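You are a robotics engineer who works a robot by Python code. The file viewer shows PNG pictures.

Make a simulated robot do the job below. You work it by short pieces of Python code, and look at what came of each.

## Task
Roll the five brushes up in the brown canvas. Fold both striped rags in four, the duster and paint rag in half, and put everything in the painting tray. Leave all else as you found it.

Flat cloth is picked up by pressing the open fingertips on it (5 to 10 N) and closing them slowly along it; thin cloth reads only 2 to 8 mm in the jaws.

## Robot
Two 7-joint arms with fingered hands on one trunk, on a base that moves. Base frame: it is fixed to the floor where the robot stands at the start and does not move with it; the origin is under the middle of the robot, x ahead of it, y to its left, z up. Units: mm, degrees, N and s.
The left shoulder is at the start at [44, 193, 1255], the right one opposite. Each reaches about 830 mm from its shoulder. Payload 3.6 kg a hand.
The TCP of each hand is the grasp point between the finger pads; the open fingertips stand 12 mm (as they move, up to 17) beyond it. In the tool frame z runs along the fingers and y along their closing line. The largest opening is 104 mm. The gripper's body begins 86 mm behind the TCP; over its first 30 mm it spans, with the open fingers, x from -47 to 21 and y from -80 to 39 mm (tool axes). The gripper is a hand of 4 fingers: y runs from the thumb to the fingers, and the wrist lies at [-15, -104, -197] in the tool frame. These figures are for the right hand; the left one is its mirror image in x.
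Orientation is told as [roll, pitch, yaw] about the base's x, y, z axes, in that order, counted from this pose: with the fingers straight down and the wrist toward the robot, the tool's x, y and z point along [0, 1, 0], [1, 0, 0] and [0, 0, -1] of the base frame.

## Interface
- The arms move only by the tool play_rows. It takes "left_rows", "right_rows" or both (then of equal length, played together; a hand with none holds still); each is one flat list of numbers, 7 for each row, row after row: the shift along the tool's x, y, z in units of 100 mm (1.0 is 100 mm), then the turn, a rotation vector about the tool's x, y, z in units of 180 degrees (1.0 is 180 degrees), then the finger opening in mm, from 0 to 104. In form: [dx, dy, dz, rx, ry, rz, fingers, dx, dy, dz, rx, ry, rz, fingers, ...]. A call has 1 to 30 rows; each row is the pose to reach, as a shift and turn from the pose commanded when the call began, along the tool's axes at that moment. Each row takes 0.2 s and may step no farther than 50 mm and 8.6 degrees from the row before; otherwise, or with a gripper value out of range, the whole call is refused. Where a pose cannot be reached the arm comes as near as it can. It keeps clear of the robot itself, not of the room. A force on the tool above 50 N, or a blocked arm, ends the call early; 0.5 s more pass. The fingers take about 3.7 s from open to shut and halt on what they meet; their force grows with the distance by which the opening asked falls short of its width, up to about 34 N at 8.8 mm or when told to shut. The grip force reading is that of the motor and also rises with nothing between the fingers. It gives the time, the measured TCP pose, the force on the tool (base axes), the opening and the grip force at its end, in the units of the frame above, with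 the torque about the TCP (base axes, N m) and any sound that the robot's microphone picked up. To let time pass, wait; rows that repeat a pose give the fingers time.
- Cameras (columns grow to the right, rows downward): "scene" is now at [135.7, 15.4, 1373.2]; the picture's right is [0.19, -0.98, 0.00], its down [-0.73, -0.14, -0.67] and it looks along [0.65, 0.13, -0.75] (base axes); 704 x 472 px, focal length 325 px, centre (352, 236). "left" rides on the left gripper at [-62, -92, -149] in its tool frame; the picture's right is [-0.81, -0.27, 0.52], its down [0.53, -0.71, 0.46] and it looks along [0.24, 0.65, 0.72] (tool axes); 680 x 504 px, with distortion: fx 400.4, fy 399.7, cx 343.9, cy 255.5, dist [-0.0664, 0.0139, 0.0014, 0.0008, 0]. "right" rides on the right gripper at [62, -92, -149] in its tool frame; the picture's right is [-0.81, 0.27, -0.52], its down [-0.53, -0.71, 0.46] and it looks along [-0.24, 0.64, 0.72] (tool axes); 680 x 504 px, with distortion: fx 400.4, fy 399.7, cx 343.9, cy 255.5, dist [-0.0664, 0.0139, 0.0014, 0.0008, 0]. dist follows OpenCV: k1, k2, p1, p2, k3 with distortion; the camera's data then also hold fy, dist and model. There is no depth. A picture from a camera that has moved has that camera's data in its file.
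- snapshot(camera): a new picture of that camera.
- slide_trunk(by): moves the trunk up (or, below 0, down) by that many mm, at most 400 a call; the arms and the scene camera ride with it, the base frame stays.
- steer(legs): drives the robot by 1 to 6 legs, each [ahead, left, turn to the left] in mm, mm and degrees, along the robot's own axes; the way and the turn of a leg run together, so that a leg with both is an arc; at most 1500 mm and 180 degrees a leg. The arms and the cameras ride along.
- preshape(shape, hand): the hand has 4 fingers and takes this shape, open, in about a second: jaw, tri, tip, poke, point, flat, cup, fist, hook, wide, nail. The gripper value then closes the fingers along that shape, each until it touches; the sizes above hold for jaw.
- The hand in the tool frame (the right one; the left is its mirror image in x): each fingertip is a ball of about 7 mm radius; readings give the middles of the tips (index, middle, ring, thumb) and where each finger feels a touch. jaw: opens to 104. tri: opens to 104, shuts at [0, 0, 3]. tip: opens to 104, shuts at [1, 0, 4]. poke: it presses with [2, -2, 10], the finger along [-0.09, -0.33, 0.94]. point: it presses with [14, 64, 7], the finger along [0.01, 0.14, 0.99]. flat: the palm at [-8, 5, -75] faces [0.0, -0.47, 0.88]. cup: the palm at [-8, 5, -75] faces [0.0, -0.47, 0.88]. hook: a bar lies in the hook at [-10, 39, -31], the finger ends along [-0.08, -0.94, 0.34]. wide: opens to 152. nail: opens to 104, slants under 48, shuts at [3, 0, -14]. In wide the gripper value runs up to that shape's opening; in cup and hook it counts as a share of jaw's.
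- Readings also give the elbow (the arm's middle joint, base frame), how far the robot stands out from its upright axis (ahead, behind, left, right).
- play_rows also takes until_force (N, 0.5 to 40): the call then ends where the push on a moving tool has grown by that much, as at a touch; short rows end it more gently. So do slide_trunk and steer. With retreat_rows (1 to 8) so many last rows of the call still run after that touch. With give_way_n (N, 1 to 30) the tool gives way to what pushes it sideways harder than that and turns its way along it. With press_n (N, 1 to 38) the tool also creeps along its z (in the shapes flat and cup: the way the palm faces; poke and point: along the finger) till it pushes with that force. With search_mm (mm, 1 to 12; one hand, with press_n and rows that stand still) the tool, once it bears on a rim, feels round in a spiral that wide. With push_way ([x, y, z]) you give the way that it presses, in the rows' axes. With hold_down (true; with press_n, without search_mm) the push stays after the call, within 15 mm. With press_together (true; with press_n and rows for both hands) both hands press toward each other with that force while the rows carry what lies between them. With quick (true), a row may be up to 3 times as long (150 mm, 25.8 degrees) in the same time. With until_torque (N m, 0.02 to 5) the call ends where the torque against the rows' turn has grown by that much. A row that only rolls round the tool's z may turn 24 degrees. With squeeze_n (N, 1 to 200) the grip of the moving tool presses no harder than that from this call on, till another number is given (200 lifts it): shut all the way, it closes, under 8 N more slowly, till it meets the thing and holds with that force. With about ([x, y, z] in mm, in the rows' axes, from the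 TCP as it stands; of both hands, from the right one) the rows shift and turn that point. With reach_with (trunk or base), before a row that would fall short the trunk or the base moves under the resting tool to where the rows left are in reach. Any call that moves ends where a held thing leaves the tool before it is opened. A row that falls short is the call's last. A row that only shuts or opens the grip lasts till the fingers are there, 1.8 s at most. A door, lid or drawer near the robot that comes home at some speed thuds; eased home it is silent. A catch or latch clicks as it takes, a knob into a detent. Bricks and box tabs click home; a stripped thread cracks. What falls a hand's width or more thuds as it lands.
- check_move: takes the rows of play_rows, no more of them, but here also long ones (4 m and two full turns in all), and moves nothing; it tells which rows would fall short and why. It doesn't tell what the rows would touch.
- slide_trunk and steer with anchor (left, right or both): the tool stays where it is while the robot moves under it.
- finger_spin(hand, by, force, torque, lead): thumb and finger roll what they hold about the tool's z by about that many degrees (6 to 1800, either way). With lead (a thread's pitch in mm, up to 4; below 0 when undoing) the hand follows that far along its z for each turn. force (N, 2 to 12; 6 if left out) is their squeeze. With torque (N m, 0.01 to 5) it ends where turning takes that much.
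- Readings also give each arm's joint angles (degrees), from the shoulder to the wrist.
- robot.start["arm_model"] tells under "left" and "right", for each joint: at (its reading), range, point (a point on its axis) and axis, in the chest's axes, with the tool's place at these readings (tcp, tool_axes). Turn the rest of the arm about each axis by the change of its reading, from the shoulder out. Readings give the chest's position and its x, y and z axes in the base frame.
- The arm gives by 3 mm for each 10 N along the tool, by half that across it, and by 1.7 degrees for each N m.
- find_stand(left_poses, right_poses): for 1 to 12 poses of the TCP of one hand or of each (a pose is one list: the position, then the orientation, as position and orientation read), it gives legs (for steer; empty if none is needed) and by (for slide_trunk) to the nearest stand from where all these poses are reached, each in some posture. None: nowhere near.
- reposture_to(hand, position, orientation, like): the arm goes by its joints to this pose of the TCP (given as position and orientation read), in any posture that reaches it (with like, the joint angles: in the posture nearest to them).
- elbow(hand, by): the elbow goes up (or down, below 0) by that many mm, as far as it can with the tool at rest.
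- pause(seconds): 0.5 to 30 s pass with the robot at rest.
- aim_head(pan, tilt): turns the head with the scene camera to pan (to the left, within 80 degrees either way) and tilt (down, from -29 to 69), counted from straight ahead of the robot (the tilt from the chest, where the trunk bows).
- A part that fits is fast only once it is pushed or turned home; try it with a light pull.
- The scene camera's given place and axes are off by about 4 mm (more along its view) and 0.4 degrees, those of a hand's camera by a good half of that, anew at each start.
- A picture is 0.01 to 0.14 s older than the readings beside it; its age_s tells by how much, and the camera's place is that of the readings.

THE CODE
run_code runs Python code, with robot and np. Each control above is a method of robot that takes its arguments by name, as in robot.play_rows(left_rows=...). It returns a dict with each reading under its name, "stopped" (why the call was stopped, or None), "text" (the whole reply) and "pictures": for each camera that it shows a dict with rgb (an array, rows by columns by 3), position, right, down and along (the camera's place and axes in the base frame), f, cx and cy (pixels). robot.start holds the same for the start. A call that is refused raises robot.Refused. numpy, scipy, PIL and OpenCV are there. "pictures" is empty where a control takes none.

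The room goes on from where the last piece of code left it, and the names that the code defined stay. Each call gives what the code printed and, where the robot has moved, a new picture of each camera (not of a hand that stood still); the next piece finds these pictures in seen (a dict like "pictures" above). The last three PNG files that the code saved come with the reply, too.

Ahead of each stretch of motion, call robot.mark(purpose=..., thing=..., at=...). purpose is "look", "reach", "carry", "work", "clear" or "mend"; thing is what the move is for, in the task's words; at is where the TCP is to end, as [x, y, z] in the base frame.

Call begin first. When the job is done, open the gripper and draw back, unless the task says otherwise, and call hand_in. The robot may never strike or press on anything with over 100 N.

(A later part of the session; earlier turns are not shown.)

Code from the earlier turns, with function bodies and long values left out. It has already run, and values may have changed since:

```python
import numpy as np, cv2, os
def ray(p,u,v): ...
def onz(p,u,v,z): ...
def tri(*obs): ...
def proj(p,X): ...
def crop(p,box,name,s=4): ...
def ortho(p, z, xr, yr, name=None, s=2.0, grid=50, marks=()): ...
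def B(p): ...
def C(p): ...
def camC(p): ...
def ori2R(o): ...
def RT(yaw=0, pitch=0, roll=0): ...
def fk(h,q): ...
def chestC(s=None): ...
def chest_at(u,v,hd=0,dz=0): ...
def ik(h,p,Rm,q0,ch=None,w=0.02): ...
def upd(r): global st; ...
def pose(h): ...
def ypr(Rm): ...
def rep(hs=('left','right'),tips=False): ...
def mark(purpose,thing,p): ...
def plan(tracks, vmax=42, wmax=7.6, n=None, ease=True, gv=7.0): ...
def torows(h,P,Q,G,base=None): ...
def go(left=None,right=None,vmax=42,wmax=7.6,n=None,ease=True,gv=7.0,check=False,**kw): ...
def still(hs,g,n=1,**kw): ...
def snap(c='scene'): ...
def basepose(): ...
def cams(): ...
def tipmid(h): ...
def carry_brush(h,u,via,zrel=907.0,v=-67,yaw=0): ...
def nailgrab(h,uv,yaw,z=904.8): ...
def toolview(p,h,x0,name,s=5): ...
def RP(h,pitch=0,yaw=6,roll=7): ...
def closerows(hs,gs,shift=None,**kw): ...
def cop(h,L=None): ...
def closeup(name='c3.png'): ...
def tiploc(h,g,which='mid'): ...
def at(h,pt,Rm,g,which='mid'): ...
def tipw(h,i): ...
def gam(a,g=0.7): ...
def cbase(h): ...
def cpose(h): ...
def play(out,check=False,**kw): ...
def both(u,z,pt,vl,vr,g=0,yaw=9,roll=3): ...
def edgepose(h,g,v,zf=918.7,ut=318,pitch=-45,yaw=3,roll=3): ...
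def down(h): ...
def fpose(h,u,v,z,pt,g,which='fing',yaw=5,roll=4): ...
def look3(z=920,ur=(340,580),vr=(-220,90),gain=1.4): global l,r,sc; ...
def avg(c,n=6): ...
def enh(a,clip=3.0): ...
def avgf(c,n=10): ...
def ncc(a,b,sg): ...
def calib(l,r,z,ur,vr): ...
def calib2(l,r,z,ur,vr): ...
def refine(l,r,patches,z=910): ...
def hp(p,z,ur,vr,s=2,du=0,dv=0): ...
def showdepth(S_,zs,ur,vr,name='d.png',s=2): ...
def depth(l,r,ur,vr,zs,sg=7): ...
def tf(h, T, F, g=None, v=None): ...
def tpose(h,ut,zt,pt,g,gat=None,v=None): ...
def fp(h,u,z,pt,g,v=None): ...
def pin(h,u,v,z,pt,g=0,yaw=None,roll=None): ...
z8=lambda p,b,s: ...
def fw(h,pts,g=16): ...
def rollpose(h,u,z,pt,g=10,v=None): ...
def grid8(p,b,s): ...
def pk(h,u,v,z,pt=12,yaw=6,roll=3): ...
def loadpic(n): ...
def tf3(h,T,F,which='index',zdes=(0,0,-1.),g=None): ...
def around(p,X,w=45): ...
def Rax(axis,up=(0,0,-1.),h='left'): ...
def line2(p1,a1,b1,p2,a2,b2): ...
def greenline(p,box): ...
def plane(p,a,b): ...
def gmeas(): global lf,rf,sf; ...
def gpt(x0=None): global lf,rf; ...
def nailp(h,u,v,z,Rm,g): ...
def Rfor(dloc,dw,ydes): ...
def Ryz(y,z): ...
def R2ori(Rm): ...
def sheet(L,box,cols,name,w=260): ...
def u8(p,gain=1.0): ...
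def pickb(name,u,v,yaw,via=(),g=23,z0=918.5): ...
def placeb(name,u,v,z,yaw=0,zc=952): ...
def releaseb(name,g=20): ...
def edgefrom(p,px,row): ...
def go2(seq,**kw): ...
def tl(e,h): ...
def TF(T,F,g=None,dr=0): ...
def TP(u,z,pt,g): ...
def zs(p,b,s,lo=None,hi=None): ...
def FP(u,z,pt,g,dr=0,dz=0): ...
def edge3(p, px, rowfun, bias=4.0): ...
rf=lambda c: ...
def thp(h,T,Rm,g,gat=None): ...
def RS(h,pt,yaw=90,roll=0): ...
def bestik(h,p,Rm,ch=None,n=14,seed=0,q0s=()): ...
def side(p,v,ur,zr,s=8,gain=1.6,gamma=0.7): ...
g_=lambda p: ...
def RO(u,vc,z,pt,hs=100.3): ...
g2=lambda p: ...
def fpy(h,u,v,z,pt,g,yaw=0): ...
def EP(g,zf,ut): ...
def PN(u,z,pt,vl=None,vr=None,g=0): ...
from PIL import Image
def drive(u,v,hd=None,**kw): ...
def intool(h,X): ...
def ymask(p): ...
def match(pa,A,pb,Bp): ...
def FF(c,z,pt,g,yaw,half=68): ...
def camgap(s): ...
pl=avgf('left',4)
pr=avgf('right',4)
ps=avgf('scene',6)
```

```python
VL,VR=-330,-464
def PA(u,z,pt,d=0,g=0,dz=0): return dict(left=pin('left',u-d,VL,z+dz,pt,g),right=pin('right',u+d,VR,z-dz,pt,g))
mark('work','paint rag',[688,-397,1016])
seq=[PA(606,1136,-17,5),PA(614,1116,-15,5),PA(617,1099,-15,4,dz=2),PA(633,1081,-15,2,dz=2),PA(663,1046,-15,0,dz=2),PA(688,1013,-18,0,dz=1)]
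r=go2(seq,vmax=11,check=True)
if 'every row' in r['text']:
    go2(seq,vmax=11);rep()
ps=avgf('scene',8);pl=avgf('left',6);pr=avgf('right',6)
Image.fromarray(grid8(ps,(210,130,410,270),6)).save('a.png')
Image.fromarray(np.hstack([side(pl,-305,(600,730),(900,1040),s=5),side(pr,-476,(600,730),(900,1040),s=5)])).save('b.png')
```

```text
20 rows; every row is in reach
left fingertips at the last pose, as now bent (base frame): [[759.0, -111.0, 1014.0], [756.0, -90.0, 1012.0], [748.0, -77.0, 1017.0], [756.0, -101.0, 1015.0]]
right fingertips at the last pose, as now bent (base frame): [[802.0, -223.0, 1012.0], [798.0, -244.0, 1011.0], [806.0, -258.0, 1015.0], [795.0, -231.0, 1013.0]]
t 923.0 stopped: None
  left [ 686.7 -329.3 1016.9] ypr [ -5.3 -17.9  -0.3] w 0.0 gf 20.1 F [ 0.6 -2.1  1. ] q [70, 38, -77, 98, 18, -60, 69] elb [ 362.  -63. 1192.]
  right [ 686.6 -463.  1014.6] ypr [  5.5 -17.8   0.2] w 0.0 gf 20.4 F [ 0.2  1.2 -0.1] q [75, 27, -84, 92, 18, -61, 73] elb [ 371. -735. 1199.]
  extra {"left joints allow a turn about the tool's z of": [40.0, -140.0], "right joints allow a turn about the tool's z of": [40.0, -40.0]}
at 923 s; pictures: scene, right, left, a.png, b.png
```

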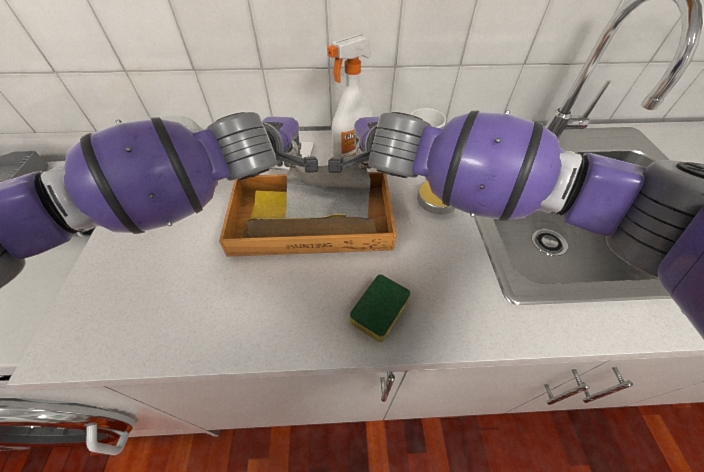

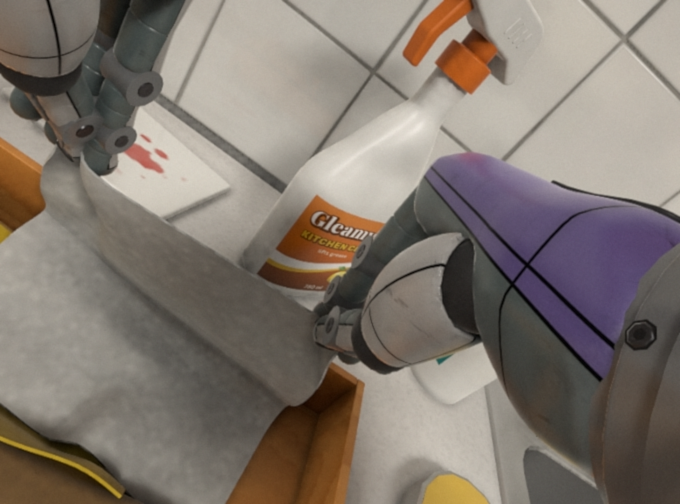

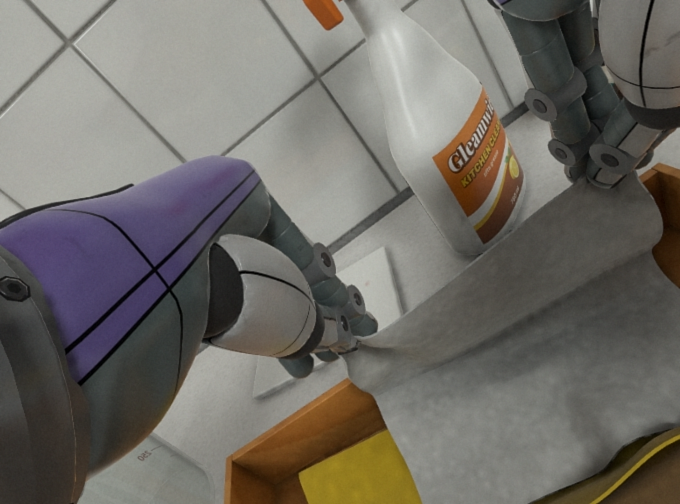

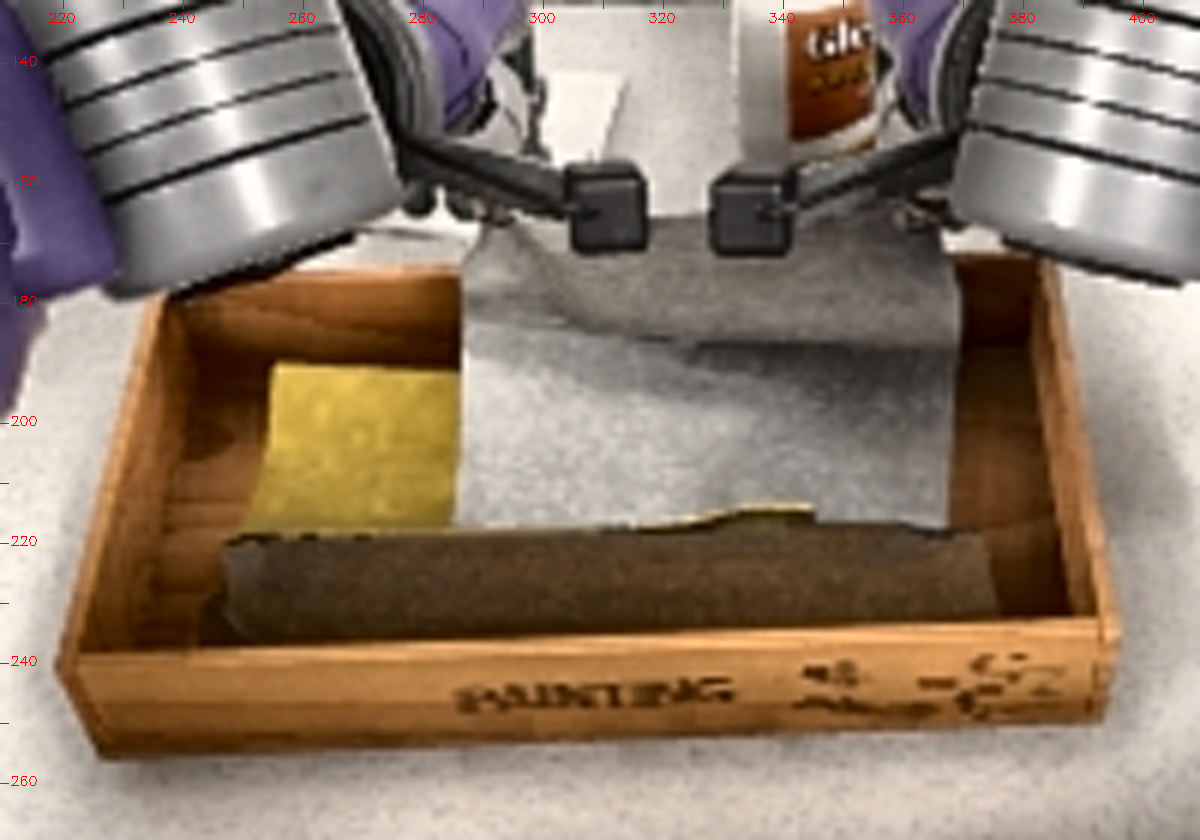

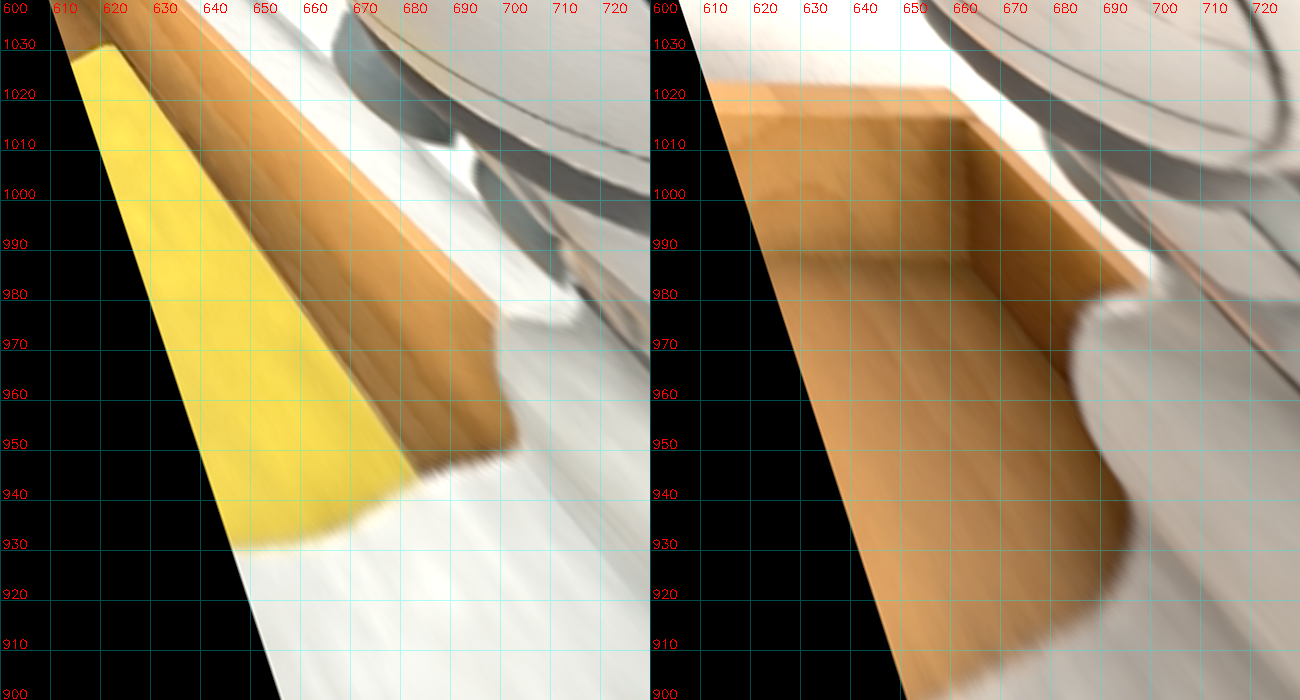

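```python
Image.fromarray(np.vstack([grid8(pr,(0,384,240,504),5),grid8(pl,(440,384,680,504),5)])).save('a.png')
print(tri((pr,60,441),(pl,640,440)))
for x,y in[(5,407),(50,440),(75,445),(110,472),(125,490)]: print(onz(pr,x,y,928).round())
```

```text
(array([ 602.7, -397.7,  987. ]), [0.8, 0.8])
[ 627. -364.  928.]
[ 625. -387.  928.]
[ 628. -396.  928.]
[ 626. -415.  928.]
[ 623. -425.  928.]
at 923 s; pictures: a.png
```

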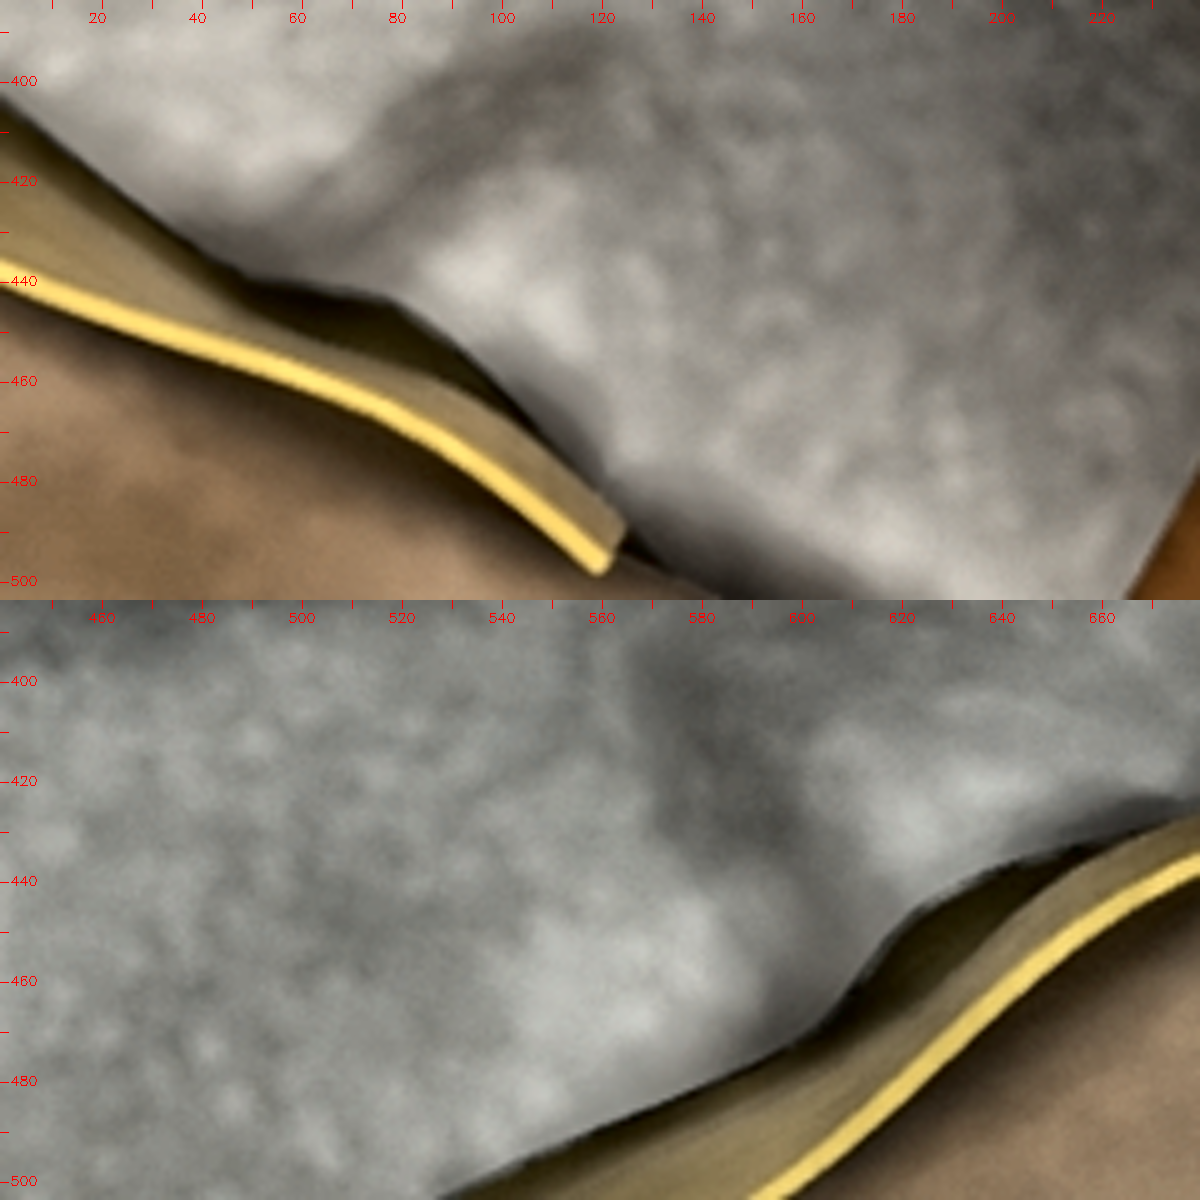

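```python
mark('work','paint rag',[633,-395,958])
VL,VR=-327,-462
seq=[PA(668,996,-24),PA(647,973,-32),PA(633,956,-38,dz=1)]
r=go2(seq,vmax=14,check=True)
if 'every row' in r['text']:
    go2(seq,vmax=14);rep()
ps=avgf('scene',8);pl=avgf('left',6);pr=avgf('right',6)
Image.fromarray(grid8(ps,(210,130,410,270),6)).save('a.png')
```

```text
8 rows; every row is in reach
left fingertips at the last pose, as now bent (base frame): [[706.0, -125.0, 957.0], [704.0, -104.0, 957.0], [695.0, -92.0, 960.0], [704.0, -116.0, 960.0]]
right fingertips at the last pose, as now bent (base frame): [[749.0, -239.0, 958.0], [746.0, -259.0, 954.0], [753.0, -274.0, 958.0], [742.0, -246.0, 956.0]]
t 925.1 stopped: None
  left [ 631.1 -327.1  959.2] ypr [ -6.3 -37.8   1.4] w 0.0 gf 19.5 F [ 1.2 -2.2  1. ] q [50, 42, -80, 106, -29, -60, 94] elb [ 301.  -47. 1127.]
  right [ 631.2 -461.5  957.9] ypr [  6.4 -37.9  -2. ] w 0.0 gf 19.8 F [0.2 1.4 0.1] q [58, 30, -89, 100, -27, -65, 95] elb [ 320. -749. 1127.]
  extra {"left joints allow a turn about the tool's z of": [320.0, -170.0], "right joints allow a turn about the tool's z of": [40.0, -290.0]}
at 925 s; pictures: scene, right, left, a.png
```

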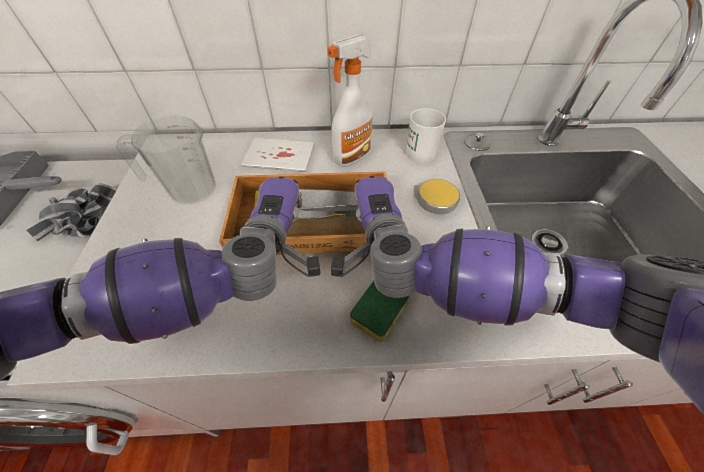

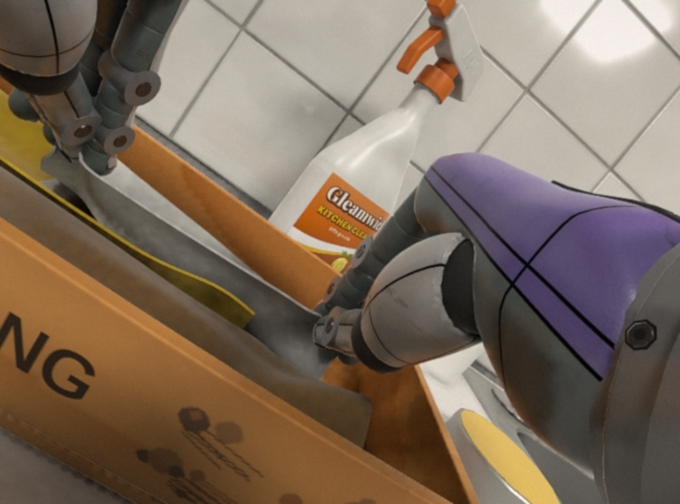

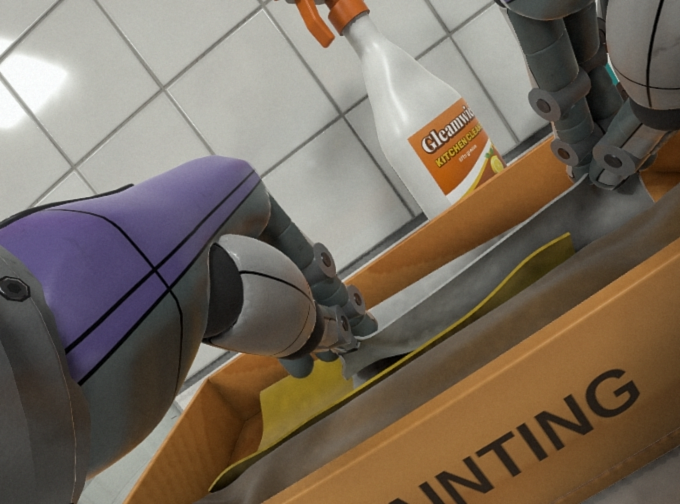

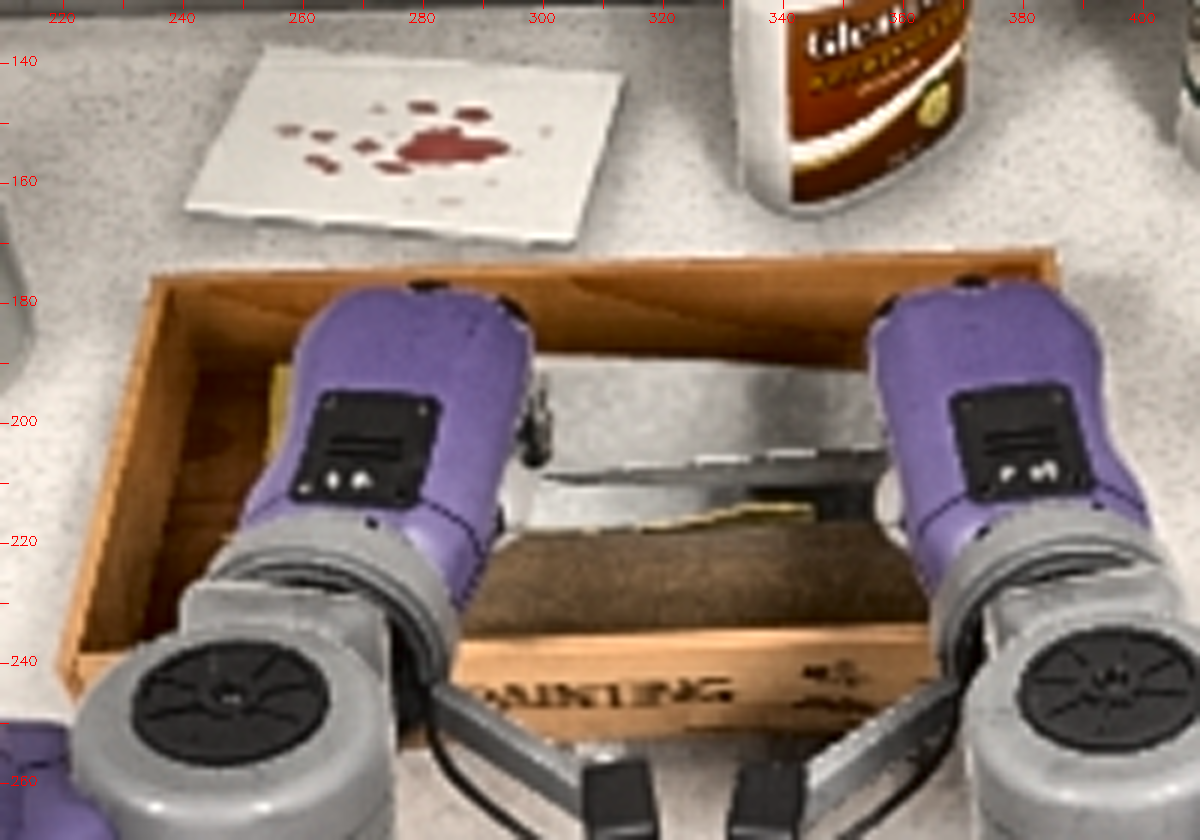

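```python
mark('clear','paint rag',[600,-390,1060])
go2([PA(632,958,-38,g=8),PA(632,960,-38,g=18)],n=4)
VL,VR=-318,-466
go2([PA(618,972,-38,g=22),PA(602,998,-32,g=28),PA(596,1060,-10,g=40)],vmax=16);rep()
ps=avgf('scene',8);pl=avgf('left',6);pr=avgf('right',6)
Image.fromarray(grid8(ps,(210,130,410,270),6)).save('a.png')
Image.fromarray(np.vstack([grid8(pr,(0,170,340,430),3),grid8(pl,(340,180,680,440),3)])).save('b.png')
```

```text
t 929.0 stopped: None
  left [ 595.7 -317.8 1062.9] ypr [ -5.1 -10.2  -0.9] w 37.1 gf 0.0 F [ 0.4 -1.1  0.7] q [70, 47, -71, 120, 30, -77, 68] elb [ 339.  -25. 1209.]
  right [ 595.1 -465.7 1063.1] ypr [  5.  -10.    1.5] w 40.2 gf 0.2 F [ 0.2 -0.1  0.2] q [75, 33, -76, 113, 29, -80, 71] elb [ 357. -767. 1208.]
  extra {"left joints allow a turn about the tool's z of": [220.0, -110.0], "right joints allow a turn about the tool's z of": [110.0, -210.0]}
at 929 s; pictures: scene, right, left, a.png, b.png
```

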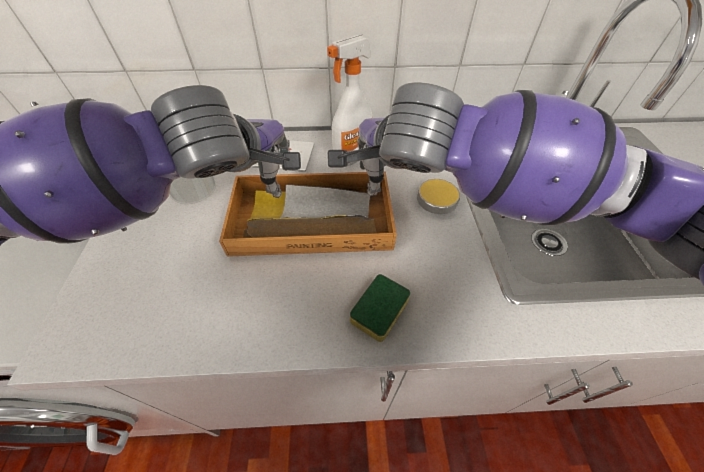

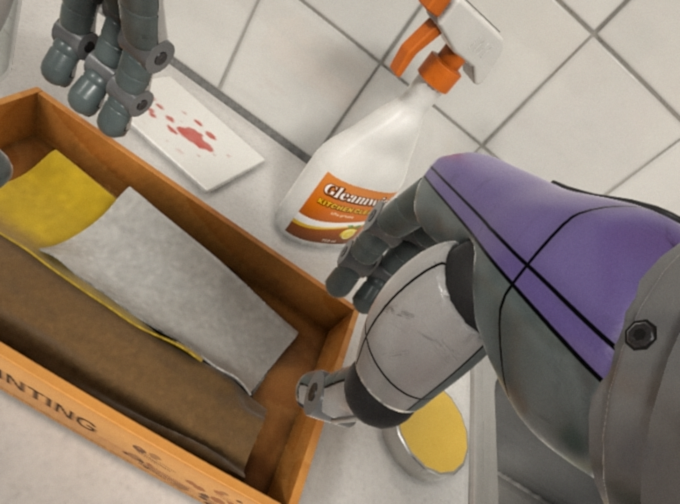

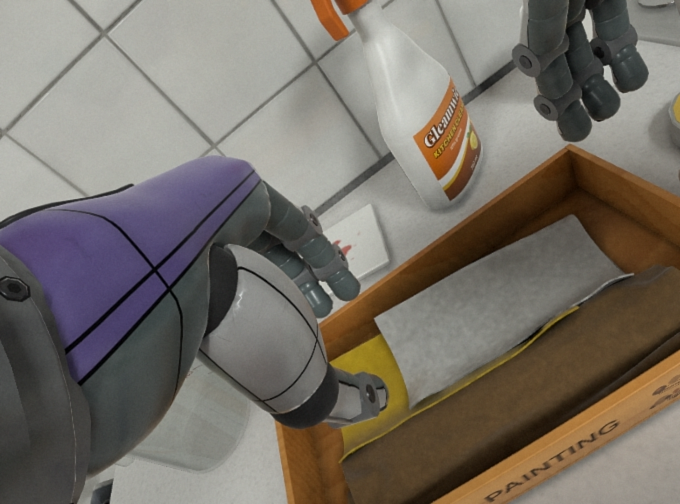

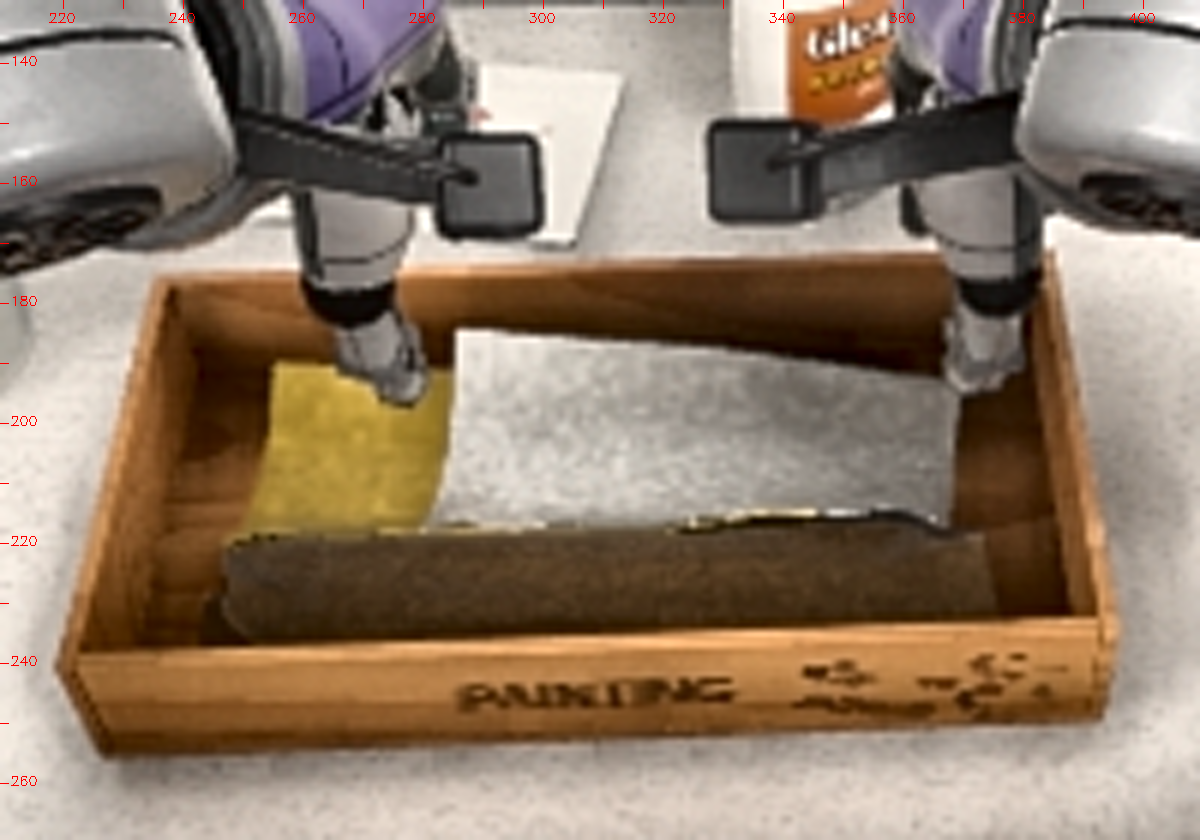

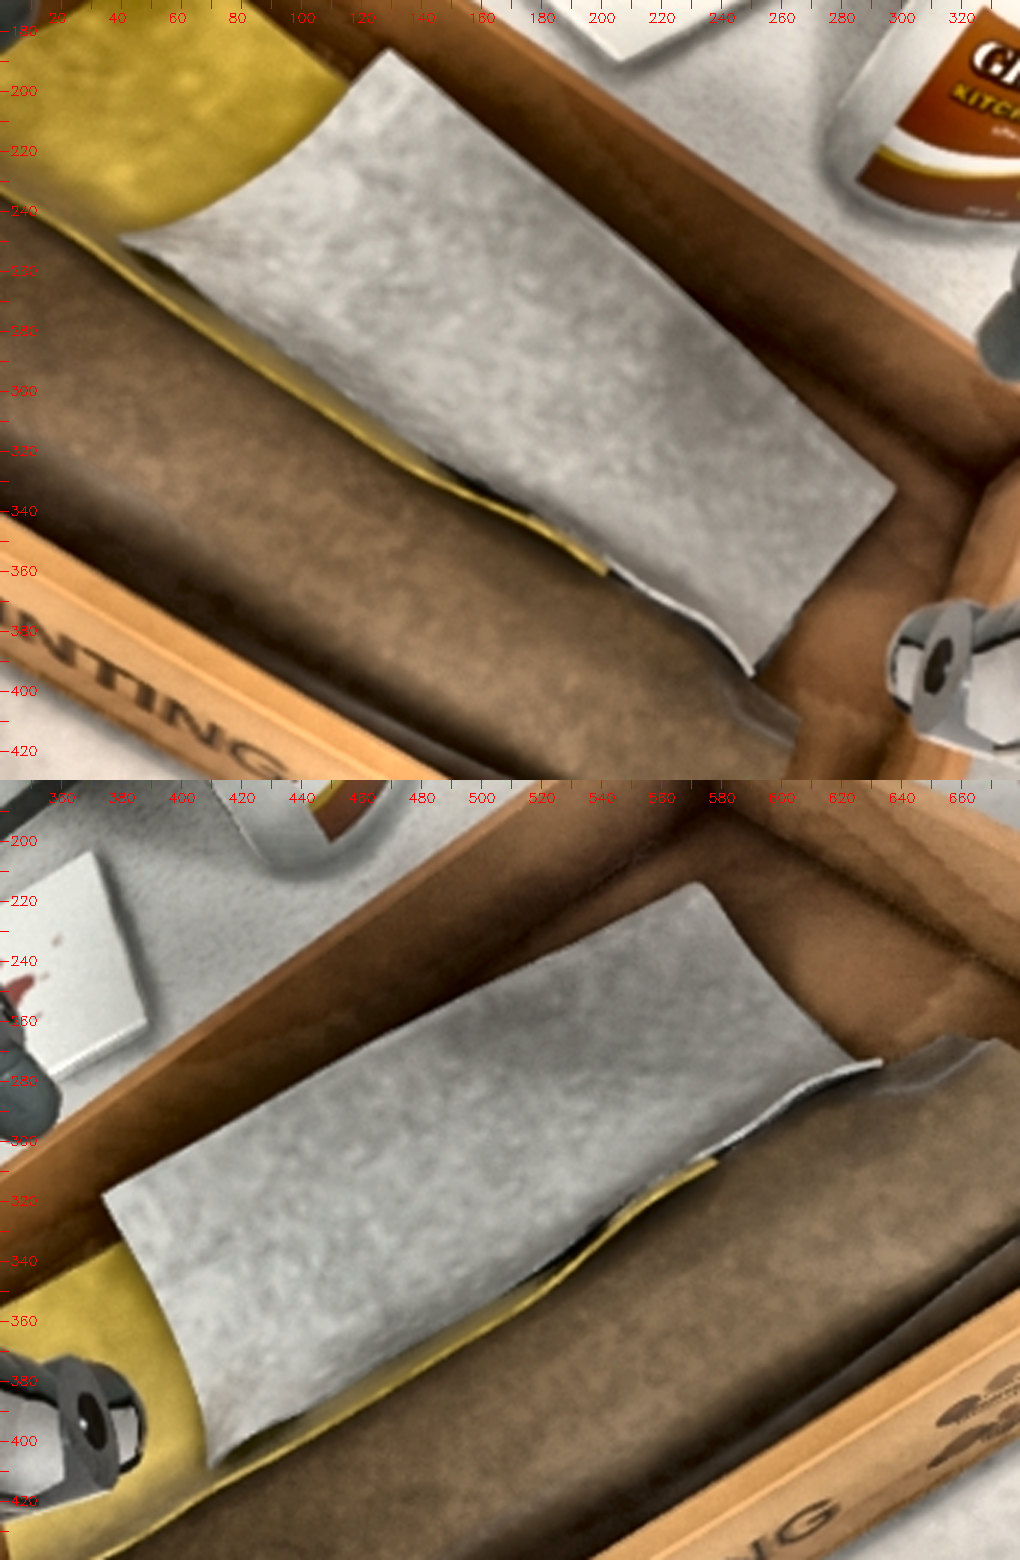

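```python
print('fold L',tri((pr,129,186),(pl,374,318),(ps,285.5,184)));print('fold R',tri((pr,298,333),(pl,573,214),(ps,370,193)))
print('top L',tri((pr,39,249),(pl,410,409),(ps,280,217)));print('top R',tri((pr,250,394),(pl,633,274),(ps,367,217.5)))
import pickle;pickle.dump(dict(ps=ps,pl=pl,pr=pr),open('tray2.pk','wb'))
Image.fromarray(grid8(ps,(10,160,130,250),9)).save('a.png')
```

```text
fold L (array([ 689.9, -303.9,  960.2]), [1.5, 3.0, 2.1])
fold R (array([ 684.4, -477.5,  934.4]), [1.3, 2.1, 1.1])
top L (array([ 616.8, -296.3,  942. ]), [1.9, 2.5, 1.3])
top R (array([ 613. , -465.7,  938.7]), [2.3, 1.5, 1.1])
at 929 s; pictures: a.png
```

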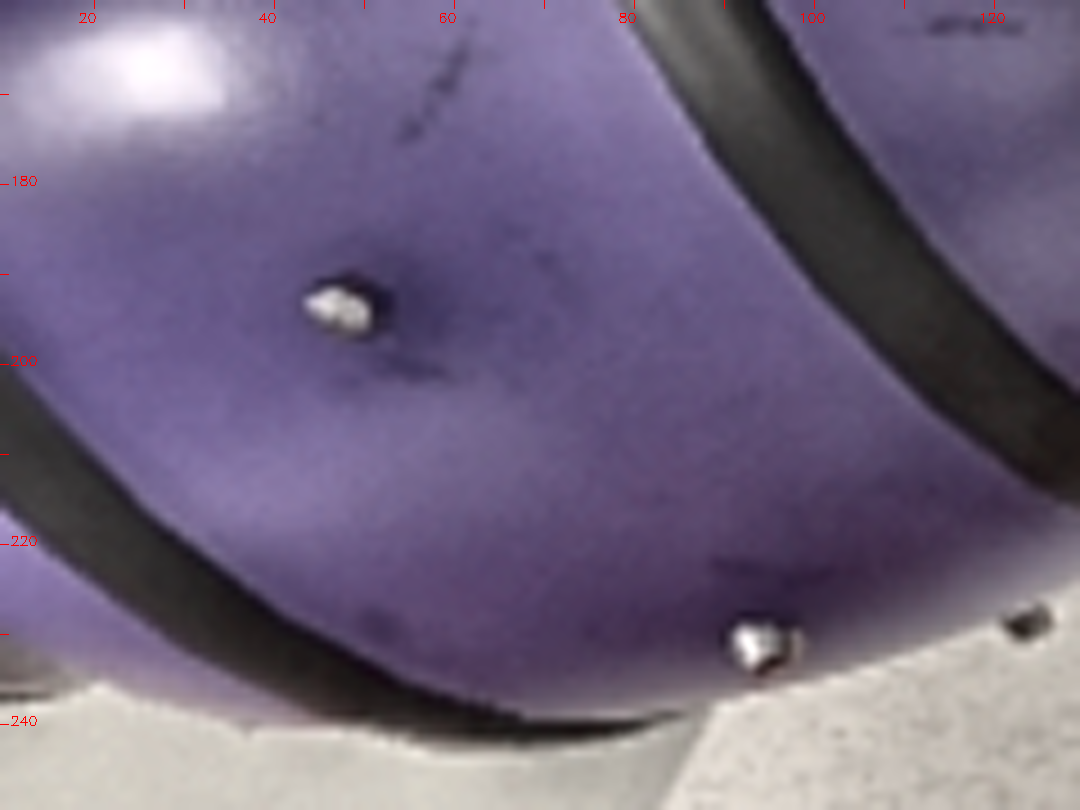

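```python
mark('reach','striped rag',[545,225,1063])
drive(50,200,0);rep()
ps=avgf('scene',8);pl=avgf('left',8);pr=avgf('right',8)
```

```text
[-64.94712966034345, 617.5080650071565, 1.9] None (np.float64(51.1), np.float64(187.2), -0.2)
t 935.1 stopped: None
  left [ 539.2  308.4 1062.8] ypr [ -3.1 -10.4  -0.9] w 37.4 gf 0.0 F [ 0.4 -0.8  0.8] q [70, 47, -71, 120, 30, -77, 68] elb [ 273.  591. 1209.]
  right [ 544.   160.5 1063.2] ypr [  7.  -10.1   1.5] w 40.2 gf 0.0 F [0.6 0.  0.1] q [75, 33, -77, 113, 29, -80, 71] elb [ 317. -148. 1208.]
at 935 s; pictures: scene, right, left
```

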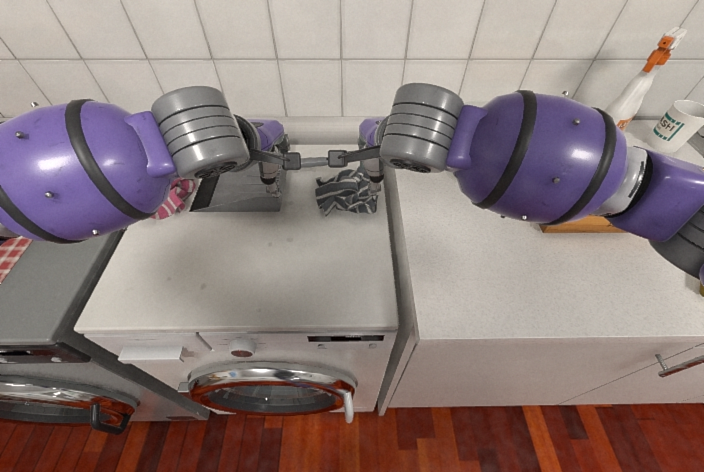

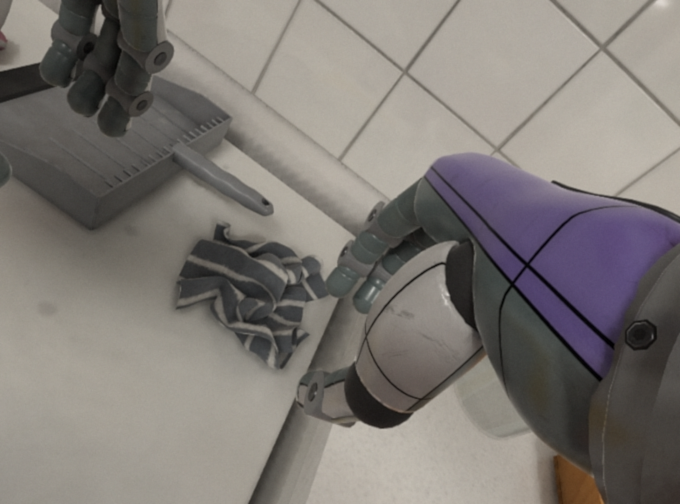

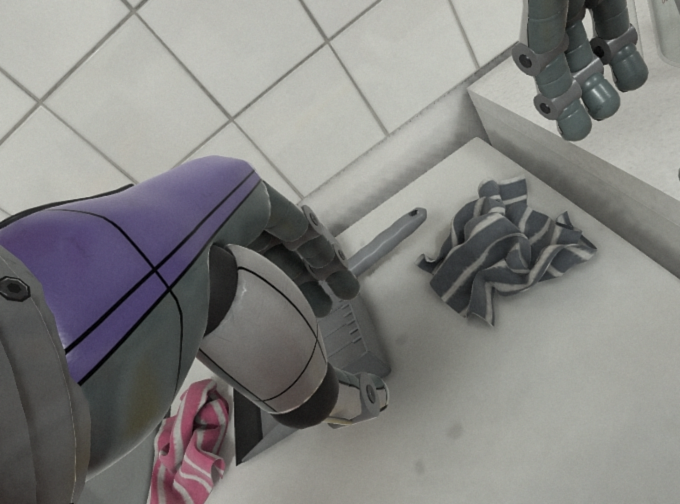

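```python
ps=avgf('scene',16);pl=avgf('left',16);pr=avgf('right',16)
Image.fromarray(grid8(pr,(165,210,335,380),7)).save('a.png')
Image.fromarray(grid8(pl,(410,165,610,340),6)).save('b.png')
Image.fromarray(grid8(ps,(305,155,395,225),12)).save('c.png')
```

```text
at 935 s; pictures: a.png, b.png, c.png
```

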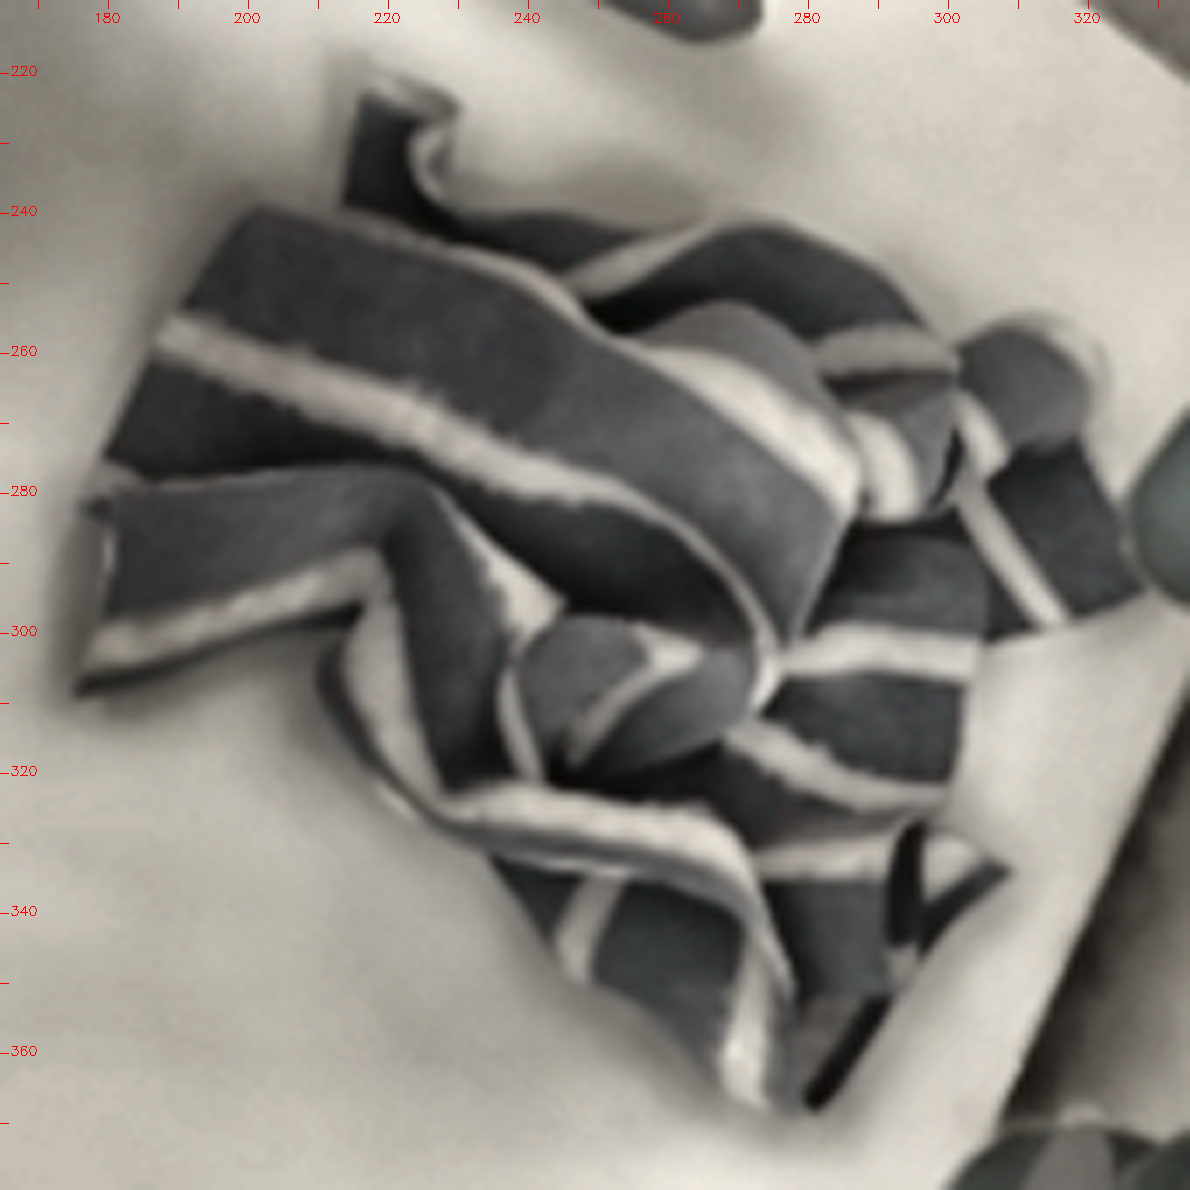

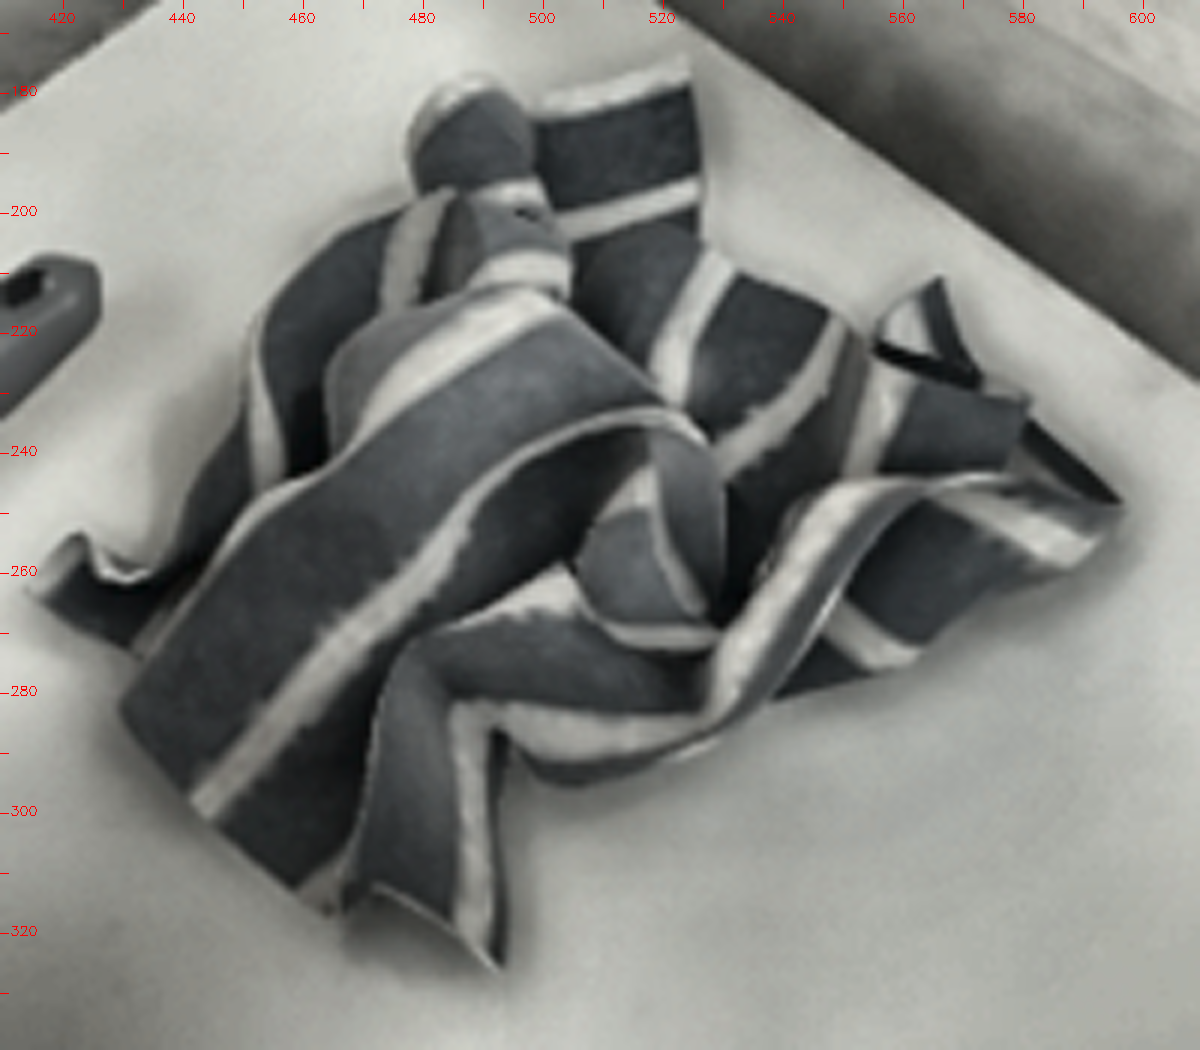

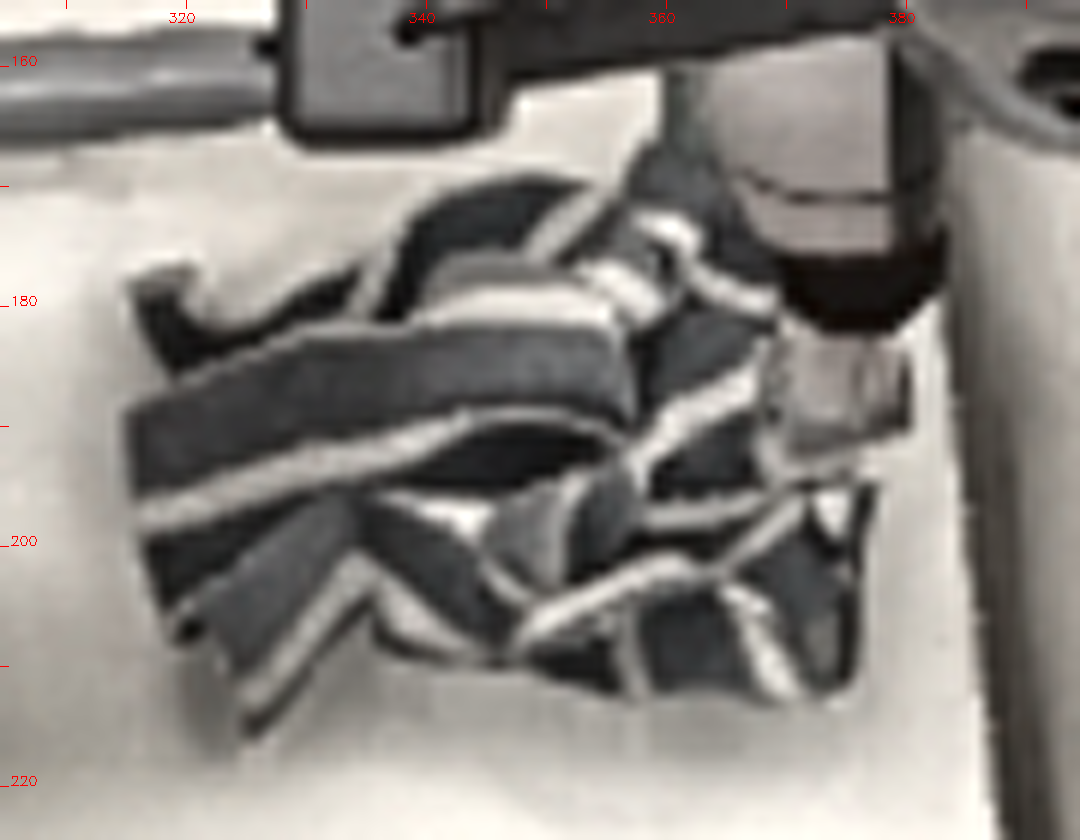

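```python
F={'A':[(176,309),(493,326),(325,216.5)],'B':[(309,334),(566,211),(377.5,195)],'D':[(216.5,223),(415,262),(315,178)],'Bfold':[(281,368),(597,248),(375,213)],
'ridgeA0':[(180,282),(471,312),(321,205)],'ridgeA1':[(221,278),(479,272),(334,196.5)],'edgeA1':[(216,297),(492,286),(335,204)],'B2':[(295,328),(555,223),None],'B3':[(292,351),(581,231),None],
'L3':[(187,257),(443,300),(316,198)],'L4':[(201,239),(429,282),(315,189)],'C':[None,(525,175),None],'top':[(288,280),(500,214),(355,181)],'s1':[(247,350),(560,275),(357.5,212.5)],'s2':[(272,366),(586,258),(370,212.5)],'e2':[(228,327),(528,286),(347,209)],'e3':[(270,336),(560,247),(361,203)]}
for k,v in F.items():
    obs=[(p_,*x) for p_,x in zip((pr,pl,ps),v) if x]
    print(k,tri(*obs) if len(obs)>1 else onz(*obs[0],853).round())
a=ortho(u8(pr,1.5),860,(610,850),(90,310),'a.png',s=5,grid=20);b=ortho(u8(pl,1.5),860,(610,850),(90,310),'b.png',s=5,grid=20)
```

```text
A (array([635.1, 251. , 859.1]), [2.1, 1.9, 1.2])
B (array([695.5, 128.2, 868.4]), [1.7, 1.4, 0.3])
D (array([743.3, 280.3, 877.5]), [1.1, 1.0, 1.7])
Bfold (array([644.4, 136. , 862.2]), [2.7, 1.7, 1.4])
ridgeA0 (array([635.5, 258.9, 896.1]), [2.1, 2.7, 0.6])
ridgeA1 (array([673.8, 233. , 886.5]), [2.6, 0.7, 1.9])
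edgeA1 (array([669.8, 229.3, 864.1]), [1.3, 1.1, 0.6])
B2 (array([685.8, 146. , 874.5]), [1.9, 1.9])
B3 (array([655.4, 138.9, 881.6]), [1.3, 1.3])
L3 (array([686.2, 276.3, 867.3]), [1.8, 2.1, 0.7])
L4 (array([714.5, 279.5, 870. ]), [1.7, 1.7, 0.2])
C [787. 118. 853.]
top (array([716. , 181.5, 895. ]), [2.0, 1.4, 0.9])
s1 (array([635. , 176.5, 871.8]), [1.7, 1.6, 0.8])
s2 (array([640.2, 147.7, 865.6]), [1.8, 2.0, 0.8])
e2 (array([644.7, 202.4, 871. ]), [0.9, 3.1, 2.2])
e3 (array([637.7, 168.5, 902.3]), [2.9, 1.7, 1.7])
at 935 s; pictures: a.png, b.png
```

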